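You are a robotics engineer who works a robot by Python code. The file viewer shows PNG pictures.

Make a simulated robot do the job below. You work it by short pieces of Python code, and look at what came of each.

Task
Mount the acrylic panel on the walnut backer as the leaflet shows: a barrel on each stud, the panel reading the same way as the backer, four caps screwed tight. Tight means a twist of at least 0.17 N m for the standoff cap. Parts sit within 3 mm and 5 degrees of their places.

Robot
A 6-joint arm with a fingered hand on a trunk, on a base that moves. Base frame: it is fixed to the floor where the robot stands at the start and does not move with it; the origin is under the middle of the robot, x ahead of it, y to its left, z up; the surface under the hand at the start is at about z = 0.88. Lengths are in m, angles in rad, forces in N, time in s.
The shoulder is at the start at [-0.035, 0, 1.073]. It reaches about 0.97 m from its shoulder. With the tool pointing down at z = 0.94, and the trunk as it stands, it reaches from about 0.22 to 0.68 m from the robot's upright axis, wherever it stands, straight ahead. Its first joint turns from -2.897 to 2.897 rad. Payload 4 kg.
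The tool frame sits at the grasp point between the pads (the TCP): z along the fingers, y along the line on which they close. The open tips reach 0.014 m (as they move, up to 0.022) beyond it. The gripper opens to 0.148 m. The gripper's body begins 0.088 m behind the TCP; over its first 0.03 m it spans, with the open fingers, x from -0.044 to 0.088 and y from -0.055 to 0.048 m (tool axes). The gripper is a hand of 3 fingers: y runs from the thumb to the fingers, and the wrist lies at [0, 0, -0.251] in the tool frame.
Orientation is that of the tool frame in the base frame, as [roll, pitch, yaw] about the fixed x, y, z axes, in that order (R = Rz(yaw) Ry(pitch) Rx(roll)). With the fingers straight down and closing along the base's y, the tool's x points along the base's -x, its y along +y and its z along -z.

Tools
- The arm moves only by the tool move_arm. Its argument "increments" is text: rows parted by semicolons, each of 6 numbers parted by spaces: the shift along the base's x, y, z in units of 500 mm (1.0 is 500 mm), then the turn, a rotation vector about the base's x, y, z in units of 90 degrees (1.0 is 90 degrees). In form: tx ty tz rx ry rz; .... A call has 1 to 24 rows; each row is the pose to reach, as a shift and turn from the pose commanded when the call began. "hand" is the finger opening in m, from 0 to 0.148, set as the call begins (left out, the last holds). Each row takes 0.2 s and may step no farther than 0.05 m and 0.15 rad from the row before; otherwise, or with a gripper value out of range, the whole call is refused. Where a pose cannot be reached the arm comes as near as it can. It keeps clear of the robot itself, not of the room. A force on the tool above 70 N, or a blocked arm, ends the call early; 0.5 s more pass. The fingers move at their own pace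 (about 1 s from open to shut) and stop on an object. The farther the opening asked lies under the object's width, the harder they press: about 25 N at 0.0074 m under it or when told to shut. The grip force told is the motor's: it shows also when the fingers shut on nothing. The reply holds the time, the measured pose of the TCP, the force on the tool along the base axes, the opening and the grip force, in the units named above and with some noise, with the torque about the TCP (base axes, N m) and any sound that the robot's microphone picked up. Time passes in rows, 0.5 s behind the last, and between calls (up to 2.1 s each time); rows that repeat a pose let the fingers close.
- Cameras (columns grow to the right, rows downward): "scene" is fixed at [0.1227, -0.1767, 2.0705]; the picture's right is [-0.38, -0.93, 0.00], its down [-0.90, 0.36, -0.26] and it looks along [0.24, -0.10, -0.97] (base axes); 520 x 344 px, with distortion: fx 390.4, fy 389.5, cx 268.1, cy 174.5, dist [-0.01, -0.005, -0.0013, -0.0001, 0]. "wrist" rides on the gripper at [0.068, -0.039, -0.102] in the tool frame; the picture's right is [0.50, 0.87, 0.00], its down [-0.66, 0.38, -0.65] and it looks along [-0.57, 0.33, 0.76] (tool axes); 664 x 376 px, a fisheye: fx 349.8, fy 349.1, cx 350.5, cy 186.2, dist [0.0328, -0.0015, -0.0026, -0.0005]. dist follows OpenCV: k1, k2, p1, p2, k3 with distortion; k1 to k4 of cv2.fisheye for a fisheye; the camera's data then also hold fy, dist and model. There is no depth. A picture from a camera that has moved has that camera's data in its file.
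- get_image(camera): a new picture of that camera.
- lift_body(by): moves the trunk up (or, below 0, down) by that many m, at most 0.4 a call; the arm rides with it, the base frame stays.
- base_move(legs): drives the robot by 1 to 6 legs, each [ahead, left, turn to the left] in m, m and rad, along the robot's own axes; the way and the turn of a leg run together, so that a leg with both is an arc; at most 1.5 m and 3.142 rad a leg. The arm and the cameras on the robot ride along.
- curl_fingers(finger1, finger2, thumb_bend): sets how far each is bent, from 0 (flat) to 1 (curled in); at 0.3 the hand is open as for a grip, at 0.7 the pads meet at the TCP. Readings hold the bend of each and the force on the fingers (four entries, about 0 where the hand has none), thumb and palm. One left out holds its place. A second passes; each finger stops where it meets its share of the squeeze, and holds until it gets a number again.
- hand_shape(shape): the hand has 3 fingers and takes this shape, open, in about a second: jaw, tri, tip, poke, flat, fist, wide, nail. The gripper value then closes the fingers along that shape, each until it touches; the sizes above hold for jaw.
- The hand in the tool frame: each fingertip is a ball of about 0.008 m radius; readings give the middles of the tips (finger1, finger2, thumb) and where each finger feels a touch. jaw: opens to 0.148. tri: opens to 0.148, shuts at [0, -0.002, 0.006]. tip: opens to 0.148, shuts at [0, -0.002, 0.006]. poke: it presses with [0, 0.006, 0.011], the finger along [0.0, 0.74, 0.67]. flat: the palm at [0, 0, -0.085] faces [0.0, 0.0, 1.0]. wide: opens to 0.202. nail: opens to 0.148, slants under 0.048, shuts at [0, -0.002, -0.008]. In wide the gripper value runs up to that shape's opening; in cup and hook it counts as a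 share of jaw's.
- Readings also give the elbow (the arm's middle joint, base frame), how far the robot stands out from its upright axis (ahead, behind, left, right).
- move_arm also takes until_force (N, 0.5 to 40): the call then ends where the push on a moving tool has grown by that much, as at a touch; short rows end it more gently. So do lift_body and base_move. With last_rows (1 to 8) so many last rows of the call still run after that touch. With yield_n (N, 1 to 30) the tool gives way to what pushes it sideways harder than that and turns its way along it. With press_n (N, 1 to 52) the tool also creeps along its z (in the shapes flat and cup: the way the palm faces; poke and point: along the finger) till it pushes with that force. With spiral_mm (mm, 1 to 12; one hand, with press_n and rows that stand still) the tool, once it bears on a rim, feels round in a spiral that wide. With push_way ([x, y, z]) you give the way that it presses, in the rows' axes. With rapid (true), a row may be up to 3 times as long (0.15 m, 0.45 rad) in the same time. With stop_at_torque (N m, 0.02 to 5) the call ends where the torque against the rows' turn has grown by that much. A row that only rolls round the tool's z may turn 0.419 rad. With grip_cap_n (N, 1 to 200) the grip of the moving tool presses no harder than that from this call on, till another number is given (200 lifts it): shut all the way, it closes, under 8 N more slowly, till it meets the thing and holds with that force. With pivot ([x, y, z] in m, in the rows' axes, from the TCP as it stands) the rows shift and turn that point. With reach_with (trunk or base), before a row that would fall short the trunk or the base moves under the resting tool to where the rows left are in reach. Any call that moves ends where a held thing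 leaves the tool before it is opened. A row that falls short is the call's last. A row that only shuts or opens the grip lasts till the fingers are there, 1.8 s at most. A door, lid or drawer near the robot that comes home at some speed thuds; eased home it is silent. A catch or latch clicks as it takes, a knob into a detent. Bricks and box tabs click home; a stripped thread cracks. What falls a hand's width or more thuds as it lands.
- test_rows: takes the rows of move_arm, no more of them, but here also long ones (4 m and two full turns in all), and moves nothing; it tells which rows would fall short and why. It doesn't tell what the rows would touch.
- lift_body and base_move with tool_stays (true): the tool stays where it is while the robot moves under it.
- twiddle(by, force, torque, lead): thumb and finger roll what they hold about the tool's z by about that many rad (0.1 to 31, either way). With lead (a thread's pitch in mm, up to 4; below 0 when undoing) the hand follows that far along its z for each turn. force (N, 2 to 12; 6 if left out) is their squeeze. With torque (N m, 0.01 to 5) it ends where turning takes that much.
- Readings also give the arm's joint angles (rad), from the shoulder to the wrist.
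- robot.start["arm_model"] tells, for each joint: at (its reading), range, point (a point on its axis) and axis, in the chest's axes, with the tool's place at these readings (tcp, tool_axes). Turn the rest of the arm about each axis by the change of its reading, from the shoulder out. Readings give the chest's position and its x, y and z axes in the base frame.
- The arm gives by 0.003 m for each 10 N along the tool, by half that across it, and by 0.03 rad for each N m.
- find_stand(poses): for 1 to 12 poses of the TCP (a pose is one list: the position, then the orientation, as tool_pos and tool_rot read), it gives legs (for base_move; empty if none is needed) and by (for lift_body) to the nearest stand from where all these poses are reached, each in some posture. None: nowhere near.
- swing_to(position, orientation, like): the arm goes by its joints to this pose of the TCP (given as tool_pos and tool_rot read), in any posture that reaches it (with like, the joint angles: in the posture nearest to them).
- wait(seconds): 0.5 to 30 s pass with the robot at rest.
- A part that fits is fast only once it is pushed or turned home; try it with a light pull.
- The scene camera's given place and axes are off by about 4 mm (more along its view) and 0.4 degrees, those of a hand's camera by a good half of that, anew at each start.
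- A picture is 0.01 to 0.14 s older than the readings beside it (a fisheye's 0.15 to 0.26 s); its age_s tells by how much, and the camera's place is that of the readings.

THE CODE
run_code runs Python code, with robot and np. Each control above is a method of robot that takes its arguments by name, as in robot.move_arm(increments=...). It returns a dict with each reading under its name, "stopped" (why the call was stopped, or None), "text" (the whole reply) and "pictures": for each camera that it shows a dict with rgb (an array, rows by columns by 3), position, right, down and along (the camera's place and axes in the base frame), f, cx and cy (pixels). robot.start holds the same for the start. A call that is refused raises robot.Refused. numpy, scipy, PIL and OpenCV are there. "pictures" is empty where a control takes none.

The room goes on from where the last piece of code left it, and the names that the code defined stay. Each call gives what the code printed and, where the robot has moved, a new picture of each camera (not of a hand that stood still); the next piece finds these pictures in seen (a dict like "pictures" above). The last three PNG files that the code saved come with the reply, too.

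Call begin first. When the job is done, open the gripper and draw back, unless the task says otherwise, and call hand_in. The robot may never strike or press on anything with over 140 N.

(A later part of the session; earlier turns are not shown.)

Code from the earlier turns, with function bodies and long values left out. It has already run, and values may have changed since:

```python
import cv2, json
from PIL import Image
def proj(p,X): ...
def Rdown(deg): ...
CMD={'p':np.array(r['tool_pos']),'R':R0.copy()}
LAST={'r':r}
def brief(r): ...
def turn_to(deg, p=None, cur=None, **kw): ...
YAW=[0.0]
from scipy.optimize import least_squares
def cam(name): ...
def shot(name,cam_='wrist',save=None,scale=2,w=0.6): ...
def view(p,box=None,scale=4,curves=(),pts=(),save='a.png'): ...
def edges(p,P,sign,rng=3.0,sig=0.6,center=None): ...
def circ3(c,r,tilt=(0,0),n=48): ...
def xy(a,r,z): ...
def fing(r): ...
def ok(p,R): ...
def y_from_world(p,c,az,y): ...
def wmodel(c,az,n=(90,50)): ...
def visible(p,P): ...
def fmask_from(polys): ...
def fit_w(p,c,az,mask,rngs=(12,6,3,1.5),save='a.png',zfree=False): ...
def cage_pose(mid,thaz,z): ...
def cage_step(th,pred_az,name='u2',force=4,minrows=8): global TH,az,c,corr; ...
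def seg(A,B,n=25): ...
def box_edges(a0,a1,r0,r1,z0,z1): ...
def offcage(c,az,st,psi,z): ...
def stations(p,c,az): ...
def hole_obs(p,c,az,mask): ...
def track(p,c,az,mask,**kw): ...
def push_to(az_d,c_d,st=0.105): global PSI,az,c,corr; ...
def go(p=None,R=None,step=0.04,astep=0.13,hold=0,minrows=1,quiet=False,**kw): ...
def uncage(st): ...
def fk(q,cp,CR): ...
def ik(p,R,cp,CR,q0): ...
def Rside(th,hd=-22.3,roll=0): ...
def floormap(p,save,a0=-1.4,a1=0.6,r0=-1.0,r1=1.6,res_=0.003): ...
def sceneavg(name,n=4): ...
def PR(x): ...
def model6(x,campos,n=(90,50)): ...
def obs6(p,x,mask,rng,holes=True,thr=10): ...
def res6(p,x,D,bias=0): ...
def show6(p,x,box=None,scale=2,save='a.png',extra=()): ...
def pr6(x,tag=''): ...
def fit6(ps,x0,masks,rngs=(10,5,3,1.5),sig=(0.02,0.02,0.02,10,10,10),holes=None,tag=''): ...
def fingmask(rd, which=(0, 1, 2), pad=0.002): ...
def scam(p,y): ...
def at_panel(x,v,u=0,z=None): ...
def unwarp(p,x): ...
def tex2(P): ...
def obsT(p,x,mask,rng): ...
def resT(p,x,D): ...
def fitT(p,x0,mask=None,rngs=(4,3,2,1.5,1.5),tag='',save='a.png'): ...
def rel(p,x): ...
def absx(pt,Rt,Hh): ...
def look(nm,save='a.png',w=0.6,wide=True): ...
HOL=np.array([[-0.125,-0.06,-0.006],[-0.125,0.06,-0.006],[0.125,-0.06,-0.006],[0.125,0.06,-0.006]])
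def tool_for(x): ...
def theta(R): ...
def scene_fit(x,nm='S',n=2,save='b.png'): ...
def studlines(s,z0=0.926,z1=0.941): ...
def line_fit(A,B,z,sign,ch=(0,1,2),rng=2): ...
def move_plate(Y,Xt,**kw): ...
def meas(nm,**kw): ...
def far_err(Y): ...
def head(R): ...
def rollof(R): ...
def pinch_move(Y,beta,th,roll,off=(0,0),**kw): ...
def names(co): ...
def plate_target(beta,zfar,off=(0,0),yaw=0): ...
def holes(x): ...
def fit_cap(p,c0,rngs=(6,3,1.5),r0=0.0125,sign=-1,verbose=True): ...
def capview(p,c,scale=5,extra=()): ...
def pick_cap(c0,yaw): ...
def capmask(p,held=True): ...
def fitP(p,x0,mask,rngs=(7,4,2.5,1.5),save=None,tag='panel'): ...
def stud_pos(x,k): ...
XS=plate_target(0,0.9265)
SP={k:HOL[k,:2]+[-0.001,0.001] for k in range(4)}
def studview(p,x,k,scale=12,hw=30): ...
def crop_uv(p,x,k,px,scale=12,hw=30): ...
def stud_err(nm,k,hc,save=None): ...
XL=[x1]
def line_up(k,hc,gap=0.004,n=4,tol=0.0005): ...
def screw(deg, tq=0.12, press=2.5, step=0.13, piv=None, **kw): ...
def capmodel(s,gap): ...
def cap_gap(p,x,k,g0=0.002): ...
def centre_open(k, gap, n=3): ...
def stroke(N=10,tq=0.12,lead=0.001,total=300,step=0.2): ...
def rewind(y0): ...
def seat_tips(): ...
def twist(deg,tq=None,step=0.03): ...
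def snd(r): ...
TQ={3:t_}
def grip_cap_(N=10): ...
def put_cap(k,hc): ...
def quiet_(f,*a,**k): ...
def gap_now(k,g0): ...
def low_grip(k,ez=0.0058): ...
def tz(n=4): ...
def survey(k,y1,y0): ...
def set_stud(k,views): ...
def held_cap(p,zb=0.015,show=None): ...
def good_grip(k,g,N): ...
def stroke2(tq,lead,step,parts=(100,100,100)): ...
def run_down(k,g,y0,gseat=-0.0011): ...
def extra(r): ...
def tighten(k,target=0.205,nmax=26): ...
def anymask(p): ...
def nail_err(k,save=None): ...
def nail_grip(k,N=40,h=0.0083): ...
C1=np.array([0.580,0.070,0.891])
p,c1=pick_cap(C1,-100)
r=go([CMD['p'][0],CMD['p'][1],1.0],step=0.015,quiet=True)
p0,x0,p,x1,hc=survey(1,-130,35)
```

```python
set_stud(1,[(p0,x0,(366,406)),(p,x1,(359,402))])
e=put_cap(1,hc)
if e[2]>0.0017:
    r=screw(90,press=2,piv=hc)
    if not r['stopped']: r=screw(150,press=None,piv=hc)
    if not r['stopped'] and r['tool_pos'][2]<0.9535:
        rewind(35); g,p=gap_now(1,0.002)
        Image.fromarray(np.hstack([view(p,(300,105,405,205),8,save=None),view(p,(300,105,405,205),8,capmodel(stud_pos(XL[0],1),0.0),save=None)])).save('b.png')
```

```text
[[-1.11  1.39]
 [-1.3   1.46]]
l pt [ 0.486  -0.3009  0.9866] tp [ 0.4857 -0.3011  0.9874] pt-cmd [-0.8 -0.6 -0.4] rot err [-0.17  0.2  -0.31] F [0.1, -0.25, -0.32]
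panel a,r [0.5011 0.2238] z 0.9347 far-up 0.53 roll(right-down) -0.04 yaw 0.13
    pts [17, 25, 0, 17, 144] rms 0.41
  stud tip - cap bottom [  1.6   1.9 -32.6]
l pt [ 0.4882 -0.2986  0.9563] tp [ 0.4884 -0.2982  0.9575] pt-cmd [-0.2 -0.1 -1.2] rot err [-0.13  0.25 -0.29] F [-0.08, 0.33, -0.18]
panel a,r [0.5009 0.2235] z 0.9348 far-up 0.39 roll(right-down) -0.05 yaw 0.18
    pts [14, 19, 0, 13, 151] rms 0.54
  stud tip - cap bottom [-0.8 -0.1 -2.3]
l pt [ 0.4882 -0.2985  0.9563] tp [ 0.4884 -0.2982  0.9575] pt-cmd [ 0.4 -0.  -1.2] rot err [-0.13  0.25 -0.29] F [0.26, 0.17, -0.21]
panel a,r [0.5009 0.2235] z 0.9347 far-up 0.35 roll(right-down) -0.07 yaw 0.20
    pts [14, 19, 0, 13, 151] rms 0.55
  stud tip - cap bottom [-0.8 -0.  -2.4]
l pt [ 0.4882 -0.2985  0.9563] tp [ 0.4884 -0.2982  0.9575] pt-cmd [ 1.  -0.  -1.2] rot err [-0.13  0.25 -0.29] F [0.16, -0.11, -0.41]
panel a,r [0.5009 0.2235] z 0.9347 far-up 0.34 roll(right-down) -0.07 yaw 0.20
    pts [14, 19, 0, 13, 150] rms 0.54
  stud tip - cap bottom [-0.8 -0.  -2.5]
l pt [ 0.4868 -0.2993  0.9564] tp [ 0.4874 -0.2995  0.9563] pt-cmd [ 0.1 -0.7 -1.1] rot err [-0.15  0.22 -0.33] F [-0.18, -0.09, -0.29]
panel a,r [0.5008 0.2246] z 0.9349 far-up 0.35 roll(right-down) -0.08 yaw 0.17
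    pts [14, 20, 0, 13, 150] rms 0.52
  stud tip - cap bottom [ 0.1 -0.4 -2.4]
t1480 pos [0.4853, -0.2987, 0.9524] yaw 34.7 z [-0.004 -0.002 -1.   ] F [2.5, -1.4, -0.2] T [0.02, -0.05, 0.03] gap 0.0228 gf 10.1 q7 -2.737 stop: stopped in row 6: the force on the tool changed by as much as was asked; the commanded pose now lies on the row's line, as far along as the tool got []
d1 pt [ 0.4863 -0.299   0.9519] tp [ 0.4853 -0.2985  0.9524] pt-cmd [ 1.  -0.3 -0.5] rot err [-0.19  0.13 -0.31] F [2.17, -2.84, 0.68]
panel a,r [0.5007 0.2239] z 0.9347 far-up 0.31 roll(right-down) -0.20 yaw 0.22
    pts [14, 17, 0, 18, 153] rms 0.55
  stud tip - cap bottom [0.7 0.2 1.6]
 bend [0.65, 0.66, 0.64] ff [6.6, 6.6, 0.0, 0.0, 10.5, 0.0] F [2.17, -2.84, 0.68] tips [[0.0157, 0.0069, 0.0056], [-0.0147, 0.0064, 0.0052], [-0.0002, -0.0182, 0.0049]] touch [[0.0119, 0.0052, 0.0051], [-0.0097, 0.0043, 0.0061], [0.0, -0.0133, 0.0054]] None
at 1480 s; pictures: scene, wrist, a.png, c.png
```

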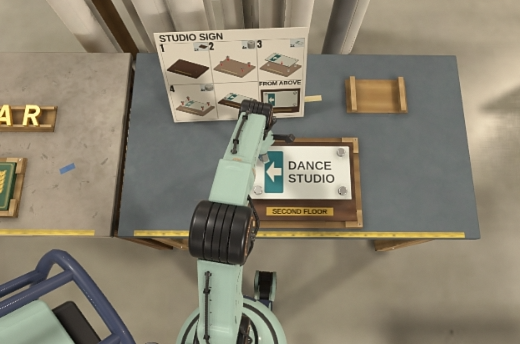

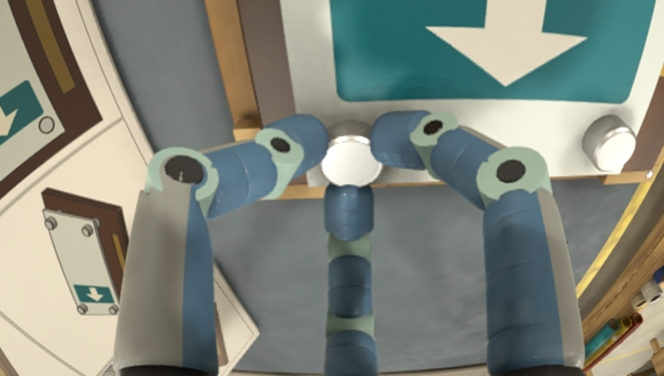

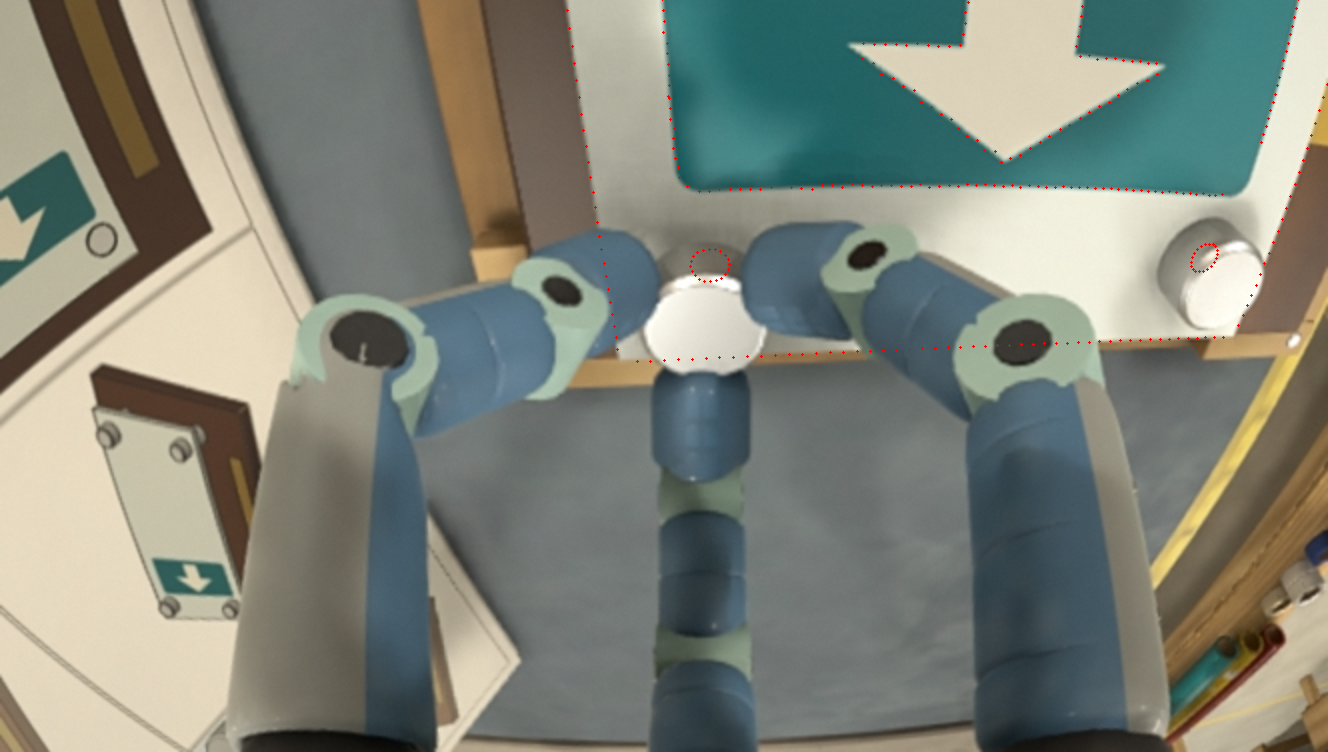

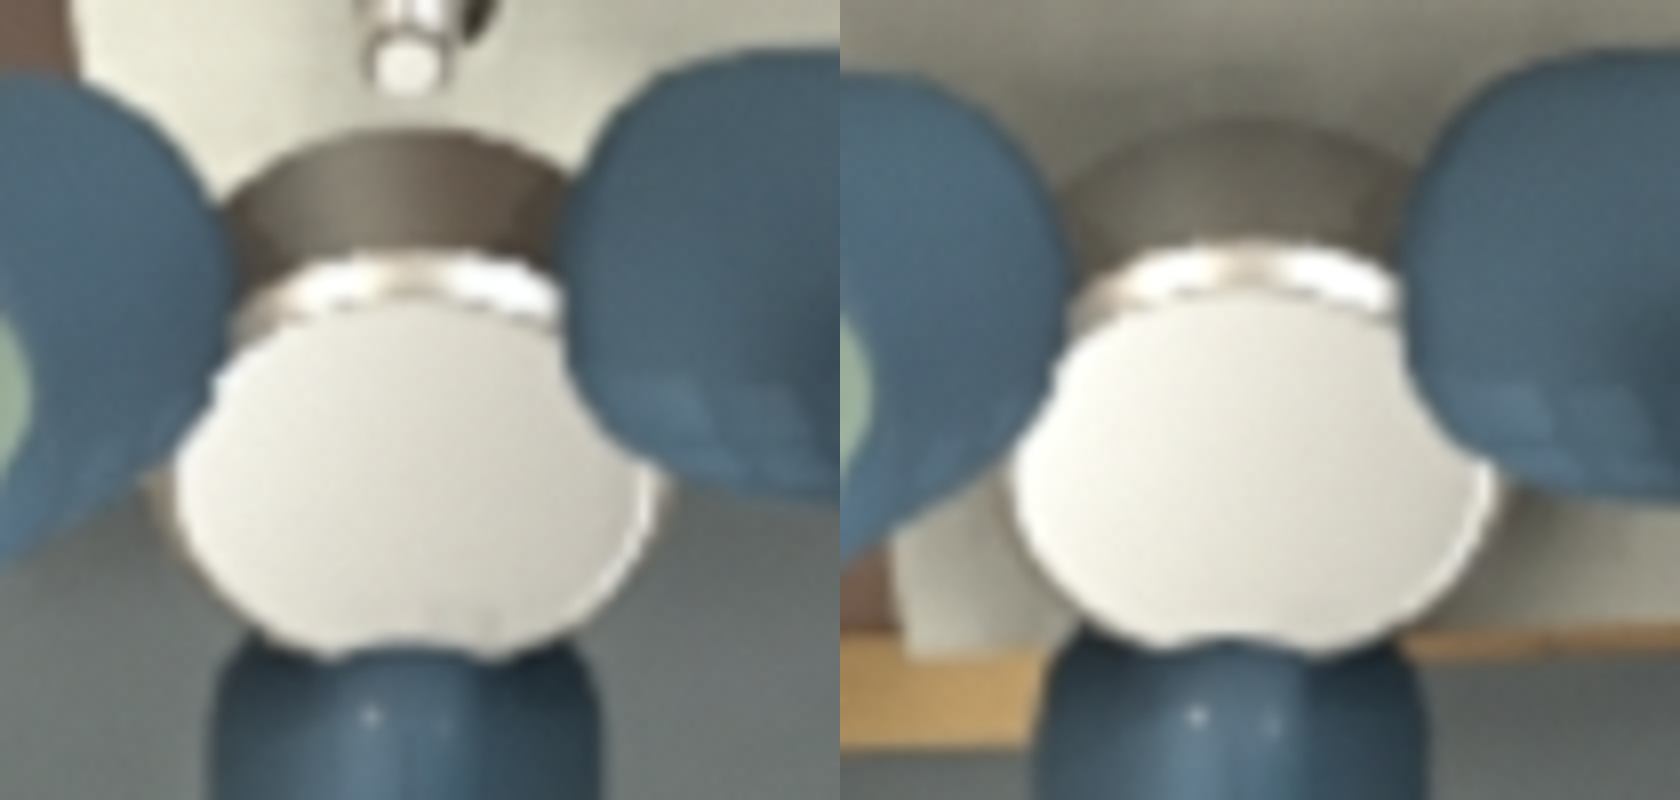

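```python
r=go(CMD['p']+[0.0006,-0.0007,0],hold=2); 
r=go(CMD['p']+[0,0,-0.004],step=0.0007,until_force=3); e,p=stud_err('d1',1,hc); fing(p['rd'])
if e[2]>0.0017:
    r=screw(90,press=2,piv=hc)
    if not r['stopped']: r=screw(150,press=None,piv=hc)
    if not r['stopped'] and r['tool_pos'][2]<0.9535:
        rewind(35); g,p=gap_now(1,0.002)
        Image.fromarray(np.hstack([view(p,(300,105,405,205),8,save=None),view(p,(300,105,405,205),8,capmodel(stud_pos(XL[0],1),0.0),save=None)])).save('b.png')
```

```text
t1481 pos [0.4856, -0.2985, 0.9527] yaw 34.7 z [-0.004 -0.002 -1.   ] F [0.41, -2.94, -1.71] T [0.04, 0.01, 0.01] gap 0.0223 gf 10.1 q7 -2.733 stop: None []
t1482 pos [0.4858, -0.2991, 0.9522] yaw 34.7 z [-0.004 -0.002 -1.   ] F [1.0, -1.9, -0.2] T [0.06, -0.02, -0.02] gap 0.0236 gf 9.9 q7 -2.737 stop: stopped in row 4: the force on the tool changed by as much as was asked; the commanded pose now lies on the row's line, as far along as the tool got []
d1 pt [ 0.4863 -0.2998  0.9523] tp [ 0.4858 -0.2991  0.9522] pt-cmd [ 0.5 -0.7  0.1] rot err [-0.11  0.18 -0.26] F [0.36, -1.45, 0.58]
panel a,r [0.5003 0.2243] z 0.9353 far-up 0.34 roll(right-down) -0.20 yaw 0.25
    pts [14, 17, 0, 19, 152] rms 0.54
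  stud tip - cap bottom [0.2 0.7 1.7]
 bend [0.65, 0.66, 0.63] ff [7.8, 7.4, 0.0, 0.0, 9.0, 0.0] F [0.36, -1.45, 0.58] tips [[0.0162, 0.0083, 0.0052], [-0.0137, 0.0075, 0.0052], [-0.0002, -0.0182, 0.0049]] touch [[0.012, 0.0066, 0.0045], [-0.0105, 0.006, 0.0054], [0.0007, -0.0117, 0.0045]] None
t1486 turned 90.1 yaw -55.1 pos [0.4869, -0.3008, 0.9512] F [-0.78, -3.02, 2.11] T [-0.03, 0.0, 0.04] gap 0.0237 gf 9.5 ff [6.8, 7.5, 0.1, 0.0, 9.4, 0.1] q7 -1.173 None []
t1491 turned 150.3 yaw -205.3 pos [0.4847, -0.2985, 0.9506] F [0.18, 0.5, 1.68] T [-0.01, 0.01, 0.02] gap 0.0235 gf 10.1 ff [8.6, 7.6, 0.0, 0.1, 7.6, 0.1] q7 1.445 None []
  gap 2.48 side 0.26 med 0.21
at 1497 s; pictures: scene, wrist, b.png
```

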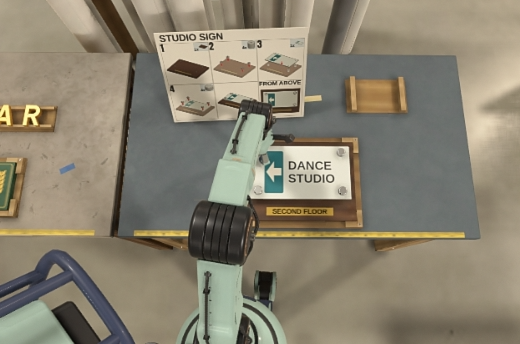

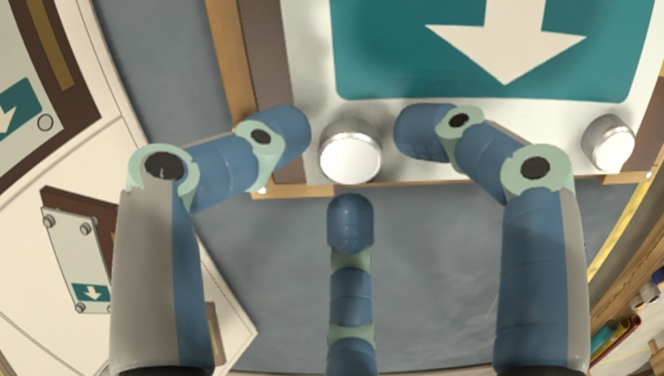

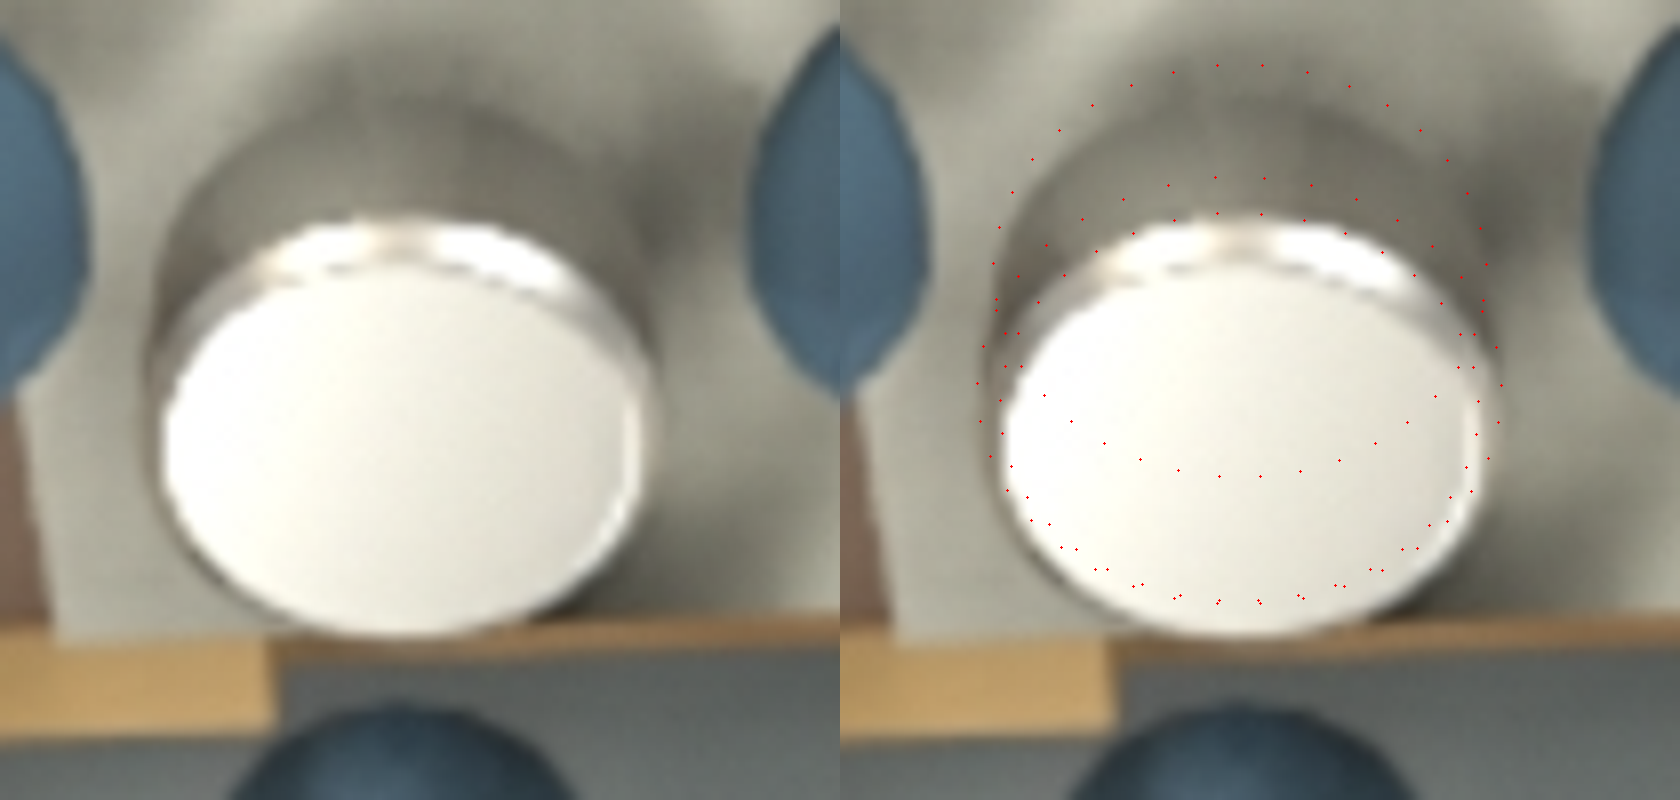

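```python
s,g=run_down(1,g,35,gseat=-0.0009); print(s,g)
```

```text
grip e [-0.1 -0.2  3.1] ff [10.4  9.7 11.5] F [0.24, 0.36, 0.1] gap 0.0204 [0.0051, 0.0062, 0.0058]
  turned 101 pos [0.487, -0.3003, 0.9498] F [ 0.56 -4.6   0.56] Tz 0.02 gap 0.0204 None {} []
  turned 101 pos [0.4852, -0.3012, 0.9507] F [-3.97 -2.76  0.29] Tz 0.03 gap 0.0205 None {} []
  turned 100 pos [0.4871, -0.2982, 0.9504] F [-1.9   1.31  0.15] Tz 0.01 gap 0.0205 None {} []
  gap 1.70 side 0.25 med 0.11
 grip e [0.7 0.3 3.5] ff [7.  7.4 7.3] F [0.52, -0.07, 0.01] gap 0.0225 [0.0054, 0.0055, 0.0045]
  turned 100 pos [0.486, -0.3006, 0.9497] F [-0.12 -3.42 -0.46] Tz 0.03 gap 0.0224 None {} []
  turned 100 pos [0.4851, -0.3005, 0.9495] F [-0.78 -2.71 -0.16] Tz 0.04 gap 0.0224 None {} []
  turned 100 pos [0.4869, -0.2986, 0.9487] F [-0.96 -0.33  0.28] Tz 0.01 gap 0.0217 None {} []
  gap 0.85 side 0.28 med 0.14
 grip e [ 0.  -0.4  4.7] ff [7.5 6.2 7.2] F [-0.04, -0.85, 0.03] gap 0.0197 [0.0049, 0.0047, 0.0044]
  turned 100 pos [0.4875, -0.3001, 0.9466] F [-0.14  0.68 -0.02] Tz 0.02 gap 0.0193 None {} []
  turned 100 pos [0.4873, -0.3005, 0.9463] F [-1.16 -2.97  0.06] Tz 0.02 gap 0.018 None {} []
  turned 100 pos [0.4874, -0.3002, 0.948] F [-2.82 -3.33 -0.61] Tz 0.03 gap 0.0166 None {} []
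  gap 0.10 side 0.19 med 0.10
 grip e [-0.3 -0.4  5.7] ff [ 9.9  9.5 10. ] F [-0.6, 0.79, 0.1] gap 0.0203 [0.0048, 0.0056, 0.0053]
  turned 100 pos [0.4863, -0.2993, 0.9466] F [-1.38 -3.23 -0.25] Tz 0.05 gap 0.0195 None {} []
  turned 100 pos [0.4866, -0.3006, 0.9483] F [-3.7  -3.32  0.04] Tz 0.03 gap 0.0186 None {} []
  turned 100 pos [0.4869, -0.2997, 0.9482] F [-0.43 -0.61 -0.06] Tz 0.0 gap 0.0187 None {} []
  gap -0.74 side 0.26 med 0.10
 grip e [ 0.  -0.4  5.4] ff [16.6 14.5 16.7] F [0.74, -1.57, 0.2] gap 0.0152 [0.0065, 0.0066, 0.0054]
 grip e [ 0.  -0.1  4.8] ff [12.5 10.  10.4] F [-0.33, -0.85, -0.19] gap 0.0213 [0.0056, 0.0049, 0.0048]
  turned 87 pos [0.4856, -0.2994, 0.948] F [-0.3 -0.5  0.7] Tz 0.09 gap 0.0215 stopped in row 15: the torque grew by the amount a {} []
  T (np.float64(0.0925), array([-0.72  , -0.3925, -0.005 ]))
  gap -0.78 side 0.19 med 0.11
stop -0.0007837908479070133
at 1615 s; pictures: scene, wrist, b.png
```

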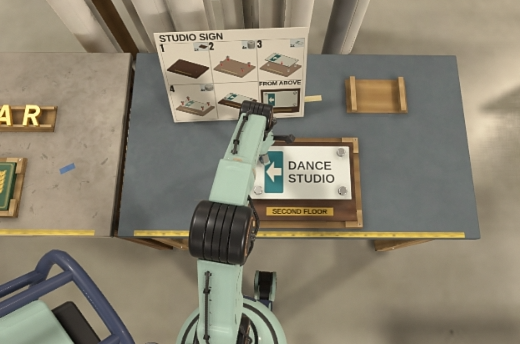

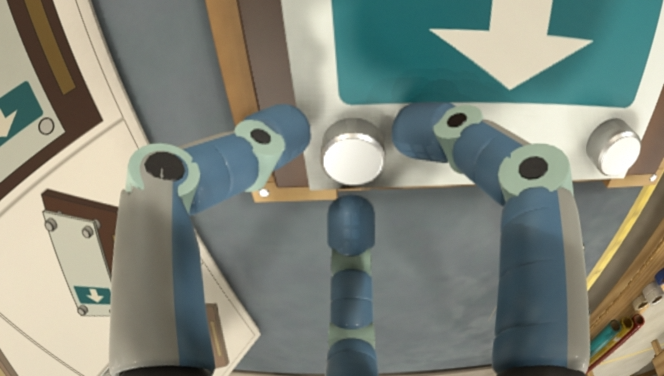

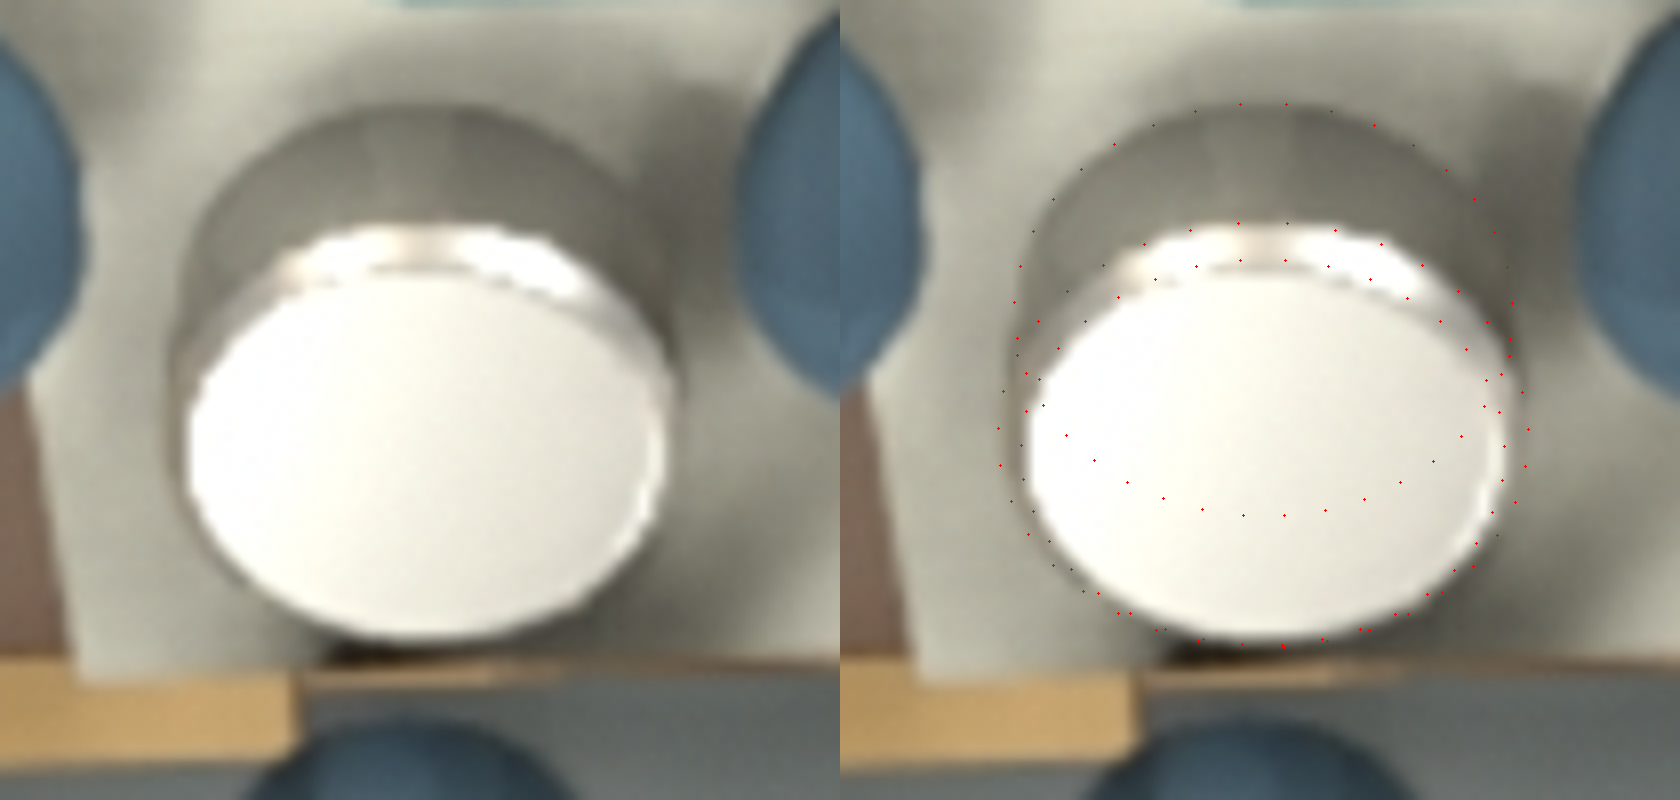

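```python
def to_nail_level(k):
    s,p=nail_err(k)
    go(CMD['p']+s*[1,1,0]+[0,0,s[2]+0.008],step=0.008,quiet=True); s,p=nail_err(k)
    go(CMD['p']+s*[0.8,0.8,0]+[0,0,s[2]+0.0012],step=0.002,until_force=4,quiet=True)
go(CMD['p']+[0,0,0.03],step=0.01,quiet=True)
r=robot.hand_shape(shape='nail'); r=go(hand=0.036,hold=6,quiet=True)
to_nail_level(1); r=nail_grip(1)
if np.linalg.norm(r['mean force'])<3.5: print(tighten(1,0.21))
fing(LAST['r'])
r=go(hand=0.036,hold=5,quiet=True); print(extra(r),'open',tz(8))
```

```text
stud foot - TCP [ -0.1   0.5 -47. ] tip centres over panel 54.6 [0.09, 0.34, 0.14]
  stud foot - TCP [-0.7  0.4 -8.4] tip centres over panel 16.0 [-0.31, 0.17, -0.29]
  stud foot - TCP [-0.2 -0.9 -0.4] tip centres over panel 8.0 [0.06, -0.05, -0.17]
  stud foot - TCP [ 0.1  0.  -0.4] tip centres over panel 8.0 [0.15, 0.17, -0.14]
 bend [0.7, 0.71, 0.57] ff [7.4, 7.6, 0.1, 0.0, 7.0, 0.0] F [-0.05, 0.33, 0.23] tips [[0.0165, 0.0097, -0.0091], [-0.014, 0.0084, -0.0089], [0.0, -0.0186, -0.0089]] touch [[0.011, 0.0062, -0.0086], [-0.01, 0.0051, -0.0092], [-0.0003, -0.0131, -0.0089]] None
 bend [0.71, 0.71, 0.57] ff [19.4, 19.4, 0.0, 0.0, 20.1, 0.0] F [-0.73, 0.73, 0.4] tips [[0.0165, 0.0097, -0.0091], [-0.014, 0.0084, -0.0089], [0.0, -0.0186, -0.0089]] touch [[0.0118, 0.0061, -0.0056], [-0.0097, 0.0051, -0.0048], [0.0012, -0.014, -0.0062]] None
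 gap 0.0207 gf 25.1
start T 0.020 [-0.71    0.7967  0.05  ]
 yaw 31.1 T first 0.12 mean 0.110 [0.8 2.9 0.1] z 0.9322 0.0206 [-0.0058, -0.0048, -0.005] {} []
 yaw 27.2 T first 0.08 mean 0.122 [-0.6 -0.1  0.2] z 0.9323 0.0206 [-0.0056, -0.0052, -0.0051] {} []
 yaw 22.7 T first 0.16 mean 0.165 [ 2.2 -0.8  0. ] z 0.9337 0.0204 [-0.0062, -0.0041, -0.0048] {} []
 yaw 19.2 T first 0.17 mean 0.155 [-0.4  0.6 -1.4] z 0.9339 0.02 [-0.0044, -0.0054, -0.0049] {} []
 yaw 15.0 T first 0.16 mean 0.150 [ 0.4  2.9 -3.9] z 0.9325 0.0195 [-0.004, -0.0043, -0.005] {} []
 yaw 11.0 T first 0.17 mean 0.208 [ 2.4 -0.6  0.2] z 0.9325 0.0195 [-0.0049, -0.0055, -0.005] {} []
 yaw 8.1 T first 0.23 mean 0.193 [ 0.8  2.5 -0.1] z 0.9325 0.0191 [-0.0045, -0.0048, -0.0054] {} []
 yaw 4.9 T first 0.22 mean 0.190 [ 2.2 -1.3 -0.1] z 0.9326 0.019 [-0.0052, -0.0049, -0.0037] {} []
 yaw 1.9 T first 0.16 mean 0.192 [-0.1 -0.2  0.1] z 0.9341 0.019 [-0.0053, -0.0055, -0.004] {} []
 yaw -0.7 T first 0.19 mean 0.222 [ 0.  -0.1 -0.1] z 0.9342 0.0187 [-0.0041, -0.0057, -0.0048] {} []
 confirm 0.219 [-0.4 -0.4 -0. ]
0.21875
 bend [0.71, 0.71, 0.57] ff [20.8, 18.5, 0.0, 0.1, 20.7, 0.0] F [-0.52, -0.21, 0.01] tips [[0.0155, 0.0072, -0.009], [-0.014, 0.0067, -0.0078], [0.0001, -0.0195, -0.0091]] touch [[0.0126, 0.0034, -0.004], [-0.009, 0.0047, -0.0037], [0.0013, -0.0131, -0.0049]] None
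{} open (np.float64(-0.0125), array([-0.0475, -0.12  , -0.0025]))
at 1676 s; pictures: scene, wrist
```

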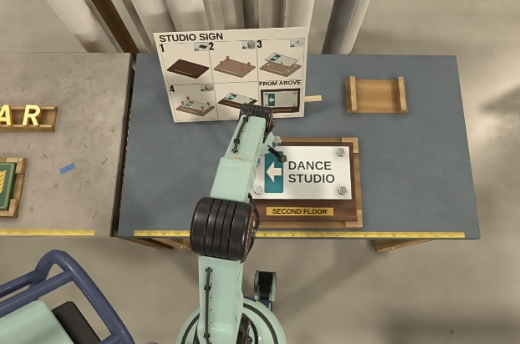

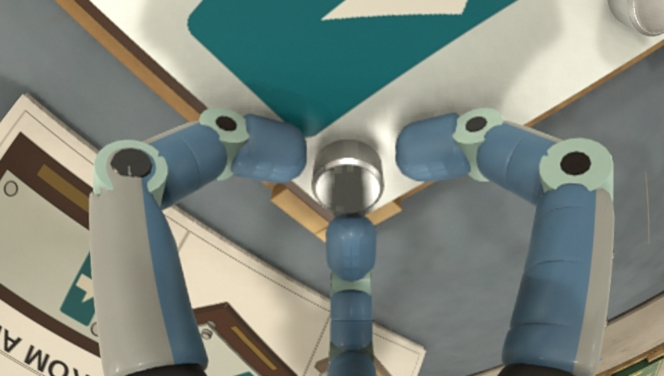

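```python
NM=np.zeros((376,664),np.uint8)
for poly in ([(88,140),(200,102),(315,122),(315,192),(172,212),(214,376),(105,376)],[(388,125),(470,102),(618,135),(618,250),(595,376),(497,376),(530,208),(388,192)],[(320,205),(382,205),(384,376),(320,376)]):
    cv2.fillPoly(NM,[np.array(poly,np.int32)],1)
def anymask(p):
    im=NM.copy()
    for kk in range(4):
        s=stud_pos(XL[0],kk); P=np.vstack([circ3(s,0.016),circ3(s+[0,0,0.013],0.016)])
        if ((P-p['position'])@p['along']).min()>0.01: cv2.fillConvexPoly(im,cv2.convexHull(np.round(proj(p,P)).astype(np.int32)),1)
    return lambda uv:im[np.clip(np.nan_to_num(uv[:,1]).astype(int),0,375),np.clip(np.nan_to_num(uv[:,0]).astype(int),0,663)]==0
def goto_stud(k,yaw):
    go(np.r_[CMD['p'][:2],0.985],step=0.012,quiet=True)
    P_=np.r_[stud_pos(XS,k)[:2],0.985]; turn_to(-30,quiet=True); assert ok(P_,Rdown(yaw)); turn_to(yaw,P_,step=0.03,quiet=True)
    p=shot('w'); XL[0]=fitP(p,XL[0],anymask(p),rngs=(12,7,4,2.5,1.5),save='a.png'); cap_gap(p,XL[0],k,-0.001)
goto_stud(2,5)
to_nail_level(2); r=nail_grip(2)
if np.linalg.norm(r['mean force'])<3.5: print(tighten(2,0.205))
fing(LAST['r'])
r=go(hand=0.036,hold=5,quiet=True); print(extra(r),'open',tz(8))
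```

```text
w pt [ 0.2821 -0.4851  0.9865] tp [ 0.2818 -0.4855  0.9867] pt-cmd [0.9 1.2 1.5] rot err [-0.37 -0.05 -0.59] F [0.44, 0.25, -0.05]
panel a,r [0.5    0.2226] z 0.9345 far-up 0.19 roll(right-down) -0.07 yaw 0.14
    pts [42, 58, 23, 28, 542] rms 0.21
  gap -3.98 side -0.43 med 0.37
  stud foot - TCP [ -0.4  -0.1 -54. ] tip centres over panel 62.2 [-0.11, 0.1, 0.03]
  stud foot - TCP [ 0.9  0.1 -6.6] tip centres over panel 14.9 [-0.35, -0.07, -0.06]
  stud foot - TCP [-1.  -0.1 -1.6] tip centres over panel 9.8 [-0.08, 0.1, 0.37]
  stud foot - TCP [-0.6  0.9 -0.6] tip centres over panel 8.8 [-0.09, 0.17, 0.2]
  stud foot - TCP [-1.  -0.2  0.2] tip centres over panel 8.0 [0.11, 0.12, 0.8]
  stud foot - TCP [-0.6  0.7  0. ] tip centres over panel 8.2 [0.01, 0.21, 0.53]
  stud foot - TCP [ 0.3  0.3 -0.1] tip centres over panel 8.3 [-0.26, 0.08, 0.44]
 bend [0.7, 0.71, 0.57] ff [8.7, 8.7, 0.0, 0.0, 6.7, 0.1] F [0.11, 1.12, 0.12] tips [[0.0152, 0.0091, -0.008], [-0.0144, 0.008, -0.0077], [-0.0008, -0.0193, -0.009]] touch [[0.0097, 0.0073, -0.0024], [-0.0112, 0.0037, -0.0012], [-0.0004, -0.013, -0.0089]] None
 bend [0.7, 0.71, 0.57] ff [21.1, 21.4, 0.0, 0.0, 19.6, 0.0] F [0.18, 0.38, -0.16] tips [[0.0152, 0.0098, -0.0077], [-0.0134, 0.0094, -0.0082], [-0.0003, -0.0178, -0.0085]] touch [[0.0111, 0.0064, -0.0012], [-0.0112, 0.0042, -0.001], [0.0012, -0.0125, -0.0062]] None
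 gap 0.0192 gf 24.9
start T 0.070 [ 0.     -0.1733 -0.0967]
 yaw 1.0 T first 0.13 mean 0.188 [ 2.9 -1.5 -0.1] z 0.9331 0.0185 [-0.0009, -0.0002, -0.0059] {} []
 yaw -2.1 T first 0.23 mean 0.237 [-0.6  0.5 -3.8] z 0.9339 0.0184 [-0.0008, -0.0002, -0.0072] {} []
 confirm 0.237 [-1.2  0.7 -3.4]
0.2375
 bend [0.7, 0.71, 0.58] ff [22.9, 23.2, 0.1, 0.1, 14.0, 0.1] F [-1.63, 1.03, -3.46] tips [[0.0162, 0.0102, -0.0082], [-0.0131, 0.0098, -0.0081], [0.0006, -0.0174, -0.0096]] touch [[0.0119, 0.0063, -0.001], [-0.0105, 0.0071, 0.0004], [0.0009, -0.0114, -0.0067]] None
{} open (np.float64(0.0075), array([-0.11  , -0.0075, -0.2013]))
at 1715 s; pictures: scene, wrist, a.png
```

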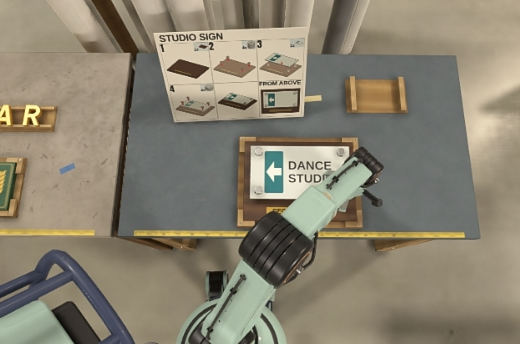

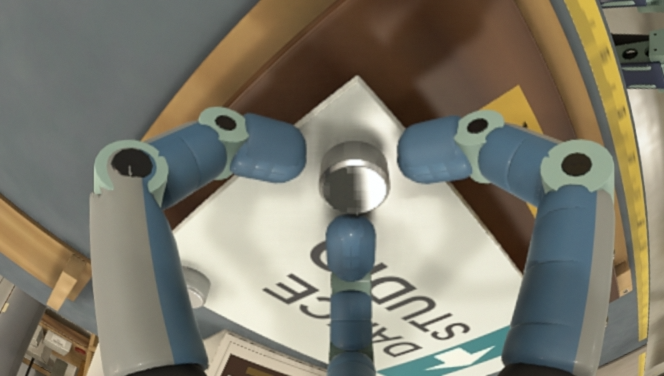

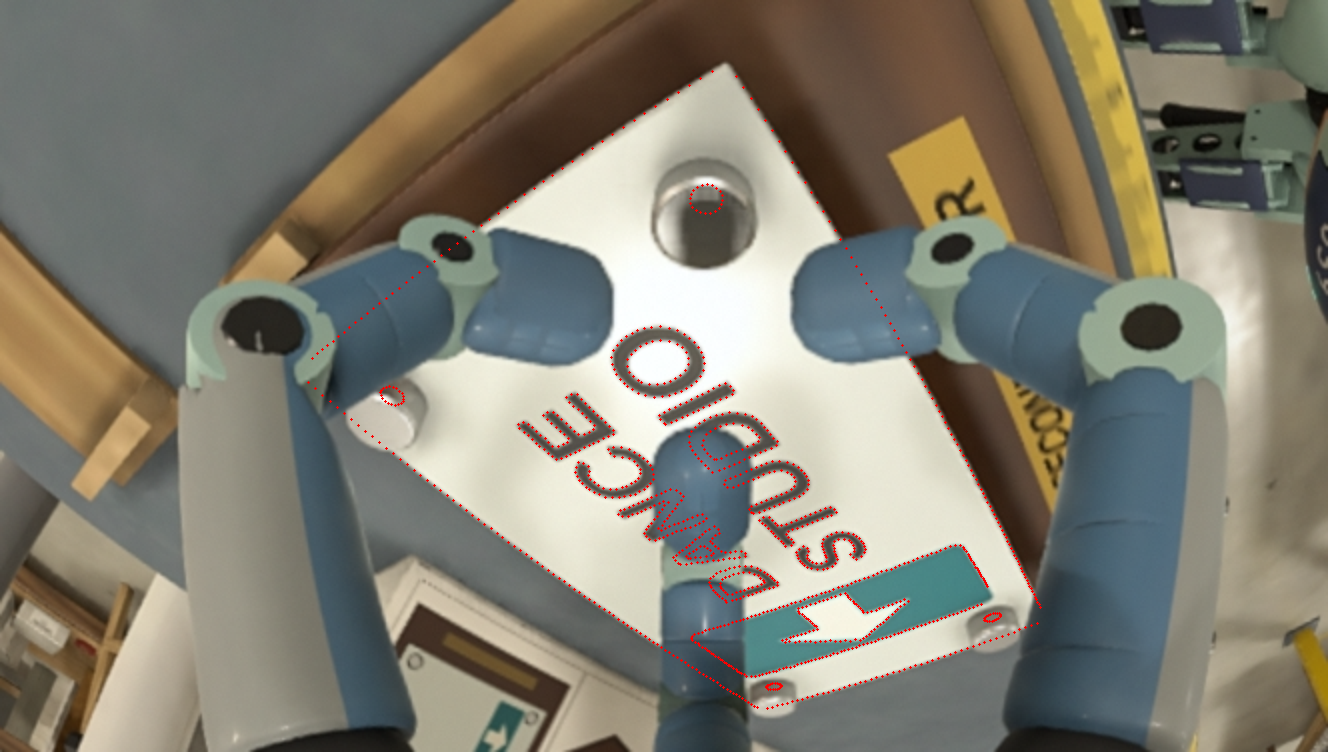

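```python
goto_stud(3,12)
to_nail_level(3); r=nail_grip(3)
if np.linalg.norm(r['mean force'])<3.5: print(tighten(3,0.2))
fing(LAST['r'])
r=go(hand=0.036,hold=5,quiet=True); print(extra(r),'open',tz(8)); print(TQ)
```

```text
w pt [ 0.3954 -0.5306  0.9845] tp [ 0.3956 -0.5317  0.9848] pt-cmd [ 2.9  1.2 -0.5] rot err [-0.13  0.08 -0.48] F [0.43, 0.05, 0.09]
panel a,r [0.4991 0.2233] z 0.9343 far-up 0.58 roll(right-down) -0.18 yaw 0.06
    pts [83, 36, 23, 8, 331] rms 0.22
  gap -4.79 side -0.88 med 0.42
  stud foot - TCP [ -3.7  -0.  -51.1] tip centres over panel 58.9 [-0.39, 0.49, -0.02]
  stud foot - TCP [  2.5  -0.1 -10.2] tip centres over panel 18.0 [-0.54, 0.06, -0.17]
  stud foot - TCP [0.5 0.6 0.4] tip centres over panel 7.4 [0.49, 0.11, 0.26]
  stud foot - TCP [-0.4  0.9 -0.6] tip centres over panel 8.4 [-0.09, 0.4, 0.29]
  stud foot - TCP [ 0.5  0.6 -0.7] tip centres over panel 8.5 [0.15, 0.11, 0.34]
 bend [0.71, 0.71, 0.57] ff [7.4, 7.3, 0.1, 0.0, 6.0, 0.0] F [-0.55, 0.75, 0.24] tips [[0.0163, 0.0086, -0.0096], [-0.0155, 0.0093, -0.0088], [-0.0006, -0.0191, -0.0089]] touch [[0.0107, 0.006, -0.0096], [-0.0096, 0.0055, -0.0093], [-0.0011, -0.0129, -0.0089]] None
 bend [0.71, 0.71, 0.58] ff [18.6, 19.1, 0.1, 0.0, 18.6, 0.0] F [-0.64, 0.61, 0.14] tips [[0.0157, 0.0086, -0.0087], [-0.0155, 0.0093, -0.0088], [-0.0003, -0.0177, -0.0093]] touch [[0.011, 0.0071, -0.007], [-0.0116, 0.0051, -0.006], [-0.0001, -0.0131, -0.0071]] None
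 gap 0.0211 gf 25.0
start T 0.010 [-0.6833  0.4633  0.0033]
 yaw 7.8 T first 0.14 mean 0.138 [ 0.5  2.7 -2.1] z 0.9342 0.0205 [-0.0058, -0.0052, -0.0062] {} []
 yaw 4.2 T first 0.22 mean 0.247 [-0.8  0.7 -0.1] z 0.9342 0.0205 [-0.0053, -0.0057, -0.0048] {} []
 confirm 0.232 [-1.8  0.7 -0. ]
0.23249999999999998
 bend [0.71, 0.71, 0.58] ff [19.1, 20.9, 0.0, 0.0, 19.6, 0.1] F [-1.58, 0.75, -0.19] tips [[0.0151, 0.0089, -0.0085], [-0.015, 0.009, -0.0092], [-0.0003, -0.0177, -0.0093]] touch [[0.0107, 0.0059, -0.0049], [-0.0114, 0.0047, -0.0052], [0.0013, -0.0131, -0.006]] None
{} open (np.float64(-0.0037500000000000007), array([-0.16  , -0.1125,  0.05  ]))
{3: np.float64(0.23249999999999998), 2: np.float64(0.2375), 0: np.float64(0.2175), 1: np.float64(0.21875)}
at 1751 s; pictures: scene, wrist, a.png
```

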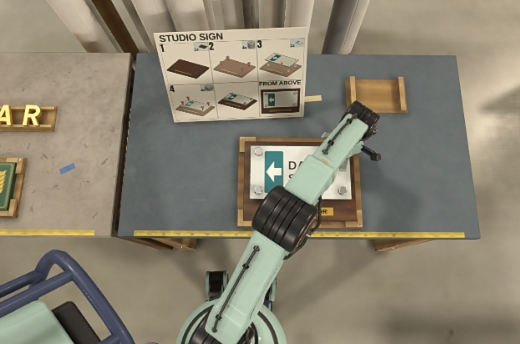

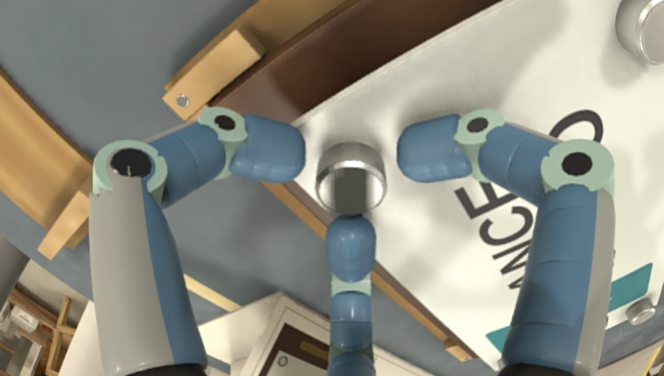

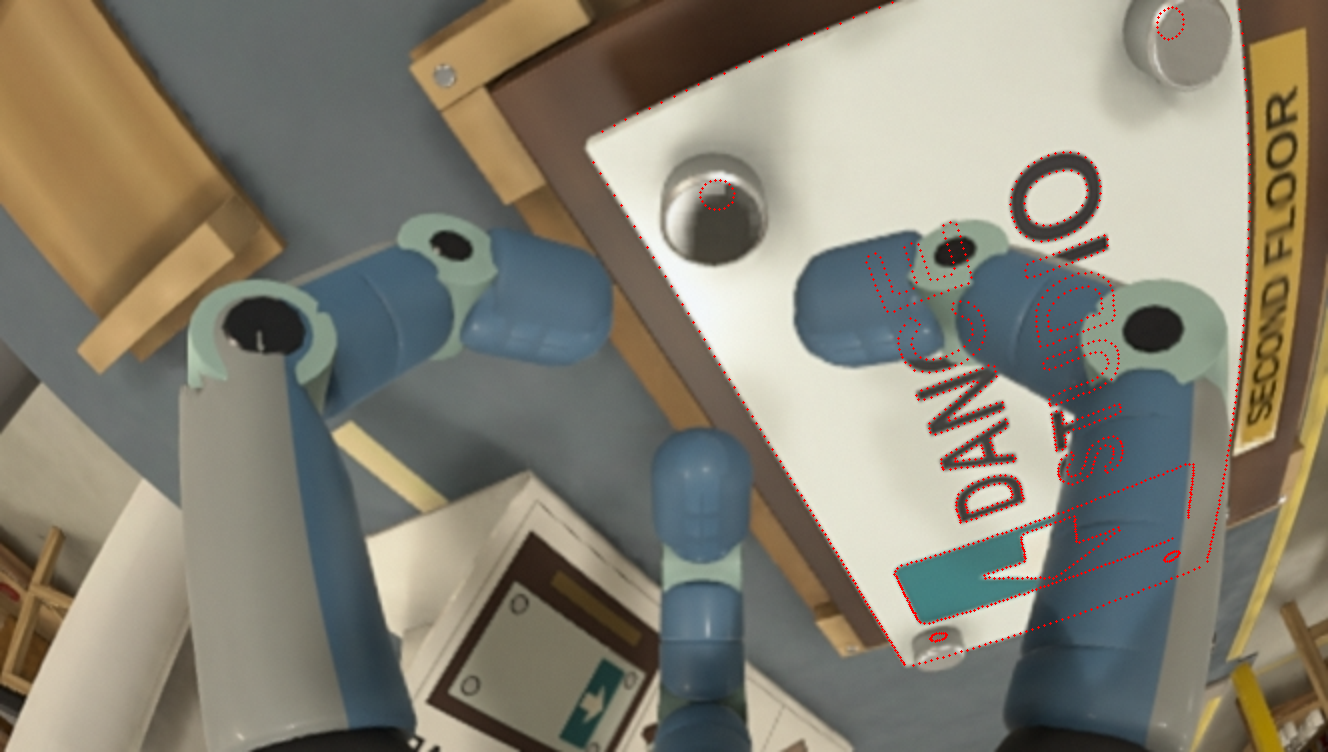

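```python
go(np.r_[CMD['p'][:2],1.0],step=0.012,quiet=True)
turn_to(-30,xy(0.50,0.25,1.05),quiet=True)
r=robot.hand_shape(shape='jaw'); go(hand=0.148,hold=5,quiet=True)
ims=[]
for nm,yw,pp in(('fA',-52,xy(0.47,0.222,1.08)),('fB',-232,xy(0.54,0.222,1.08))):
    assert ok(pp,Rdown((YAW[0]+yw)/2)); turn_to(yw,pp,quiet=True)
    p=shot(nm); m=lambda uv:np.ones(len(uv),bool)
    x=fitP(p,XL[0],m,rngs=(8,5,3,1.5)); ims.append(view(p,(150,0,560,260),3,[circ3(x[:3]+PR(x)@np.r_[HOL[k,:2],0.0115],0.0113,n=28) for k in range(4)],save=None))
    for k in range(4):
        y=np.array(SP[k]); M=lambda y:circ3(x[:3]+PR(x)@np.r_[y,0.0],0.0125,n=40)
        d=(stud_pos(x,k)-p['position'])[:2]; a0=np.arctan2(d[1],d[0]); t=a0+np.pi+np.linspace(-1.4,1.4,21)
        M=lambda y:x[:3]+PR(x)@np.r_[y,0.0]+np.c_[0.0125*np.cos(t),0.0125*np.sin(t),0*t]
        for rng in(2.5,1.5):
            e=edges(p,M(y),1,rng,center=proj(p,x[:3]+PR(x)@np.r_[y,0.0])); so=least_squares(lambda y:((proj(p,M(y))-e[0])*e[1]).sum(1),y,x_scale=1e-3,loss='soft_l1',f_scale=0.3); y=so.x
        print('   cap',('NL','FL','NR','FR')[k],'foot - hole',np.round((y-HOL[k,:2])*1000,1),'med %.2f'%np.median(np.abs(so.fun)))
Image.fromarray(np.vstack(ims)).save('a.png')
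turn_to(-100,xy(0.42,-0.18,1.10),quiet=True); brief(LAST['r'])
S3=sceneavg('S3',4); view(S3,(150,20,450,245),4,save='b.png');
```

```text
fA pt [ 0.3541 -0.3796  1.0766] tp [ 0.354  -0.38    1.0765] pt-cmd [ 1.5  2.3 -3.4] rot err [-0.29  0.32 -0.46] F [0.25, 0.01, -0.22]
panel a,r [0.4997 0.2214] z 0.9342 far-up 0.03 roll(right-down) -0.06 yaw 0.21
    pts [90, 0, 42, 41, 902] rms 0.25
   cap NL foot - hole [-1.3  1.3] med 0.08
   cap FL foot - hole [-1.   1.4] med 0.09
   cap NR foot - hole [-1.   1.4] med 0.09
   cap FR foot - hole [-0.8  1.5] med 0.09
fB pt [ 0.4191 -0.4075  1.0796] tp [ 0.4194 -0.4081  1.0795] pt-cmd [ 1.6  0.6 -0.4] rot err [ 0.29 -0.05 -0.22] F [0.13, -0.02, -0.01]
panel a,r [0.5022 0.2214] z 0.9343 far-up 0.34 roll(right-down) 0.30 yaw 0.05
    pts [10, 90, 42, 45, 903] rms 0.30
   cap NL foot - hole [-1.2  1.3] med 0.11
   cap FL foot - hole [-0.9  1.6] med 0.10
   cap NR foot - hole [-0.7  1.4] med 0.10
   cap FR foot - hole [-1.1  1.8] med 0.10
t1768 pos [0.4575, 0.0104, 1.1012] yaw -100.1 z [-0.006 -0.    -1.   ] F [0.0, -0.4, -0.2] T [0.01, 0.0, 0.0] gap 0.1471 gf 0.0 q7 0.375 stop: None []
at 1768 s; pictures: scene, wrist, a.png, b.png
```

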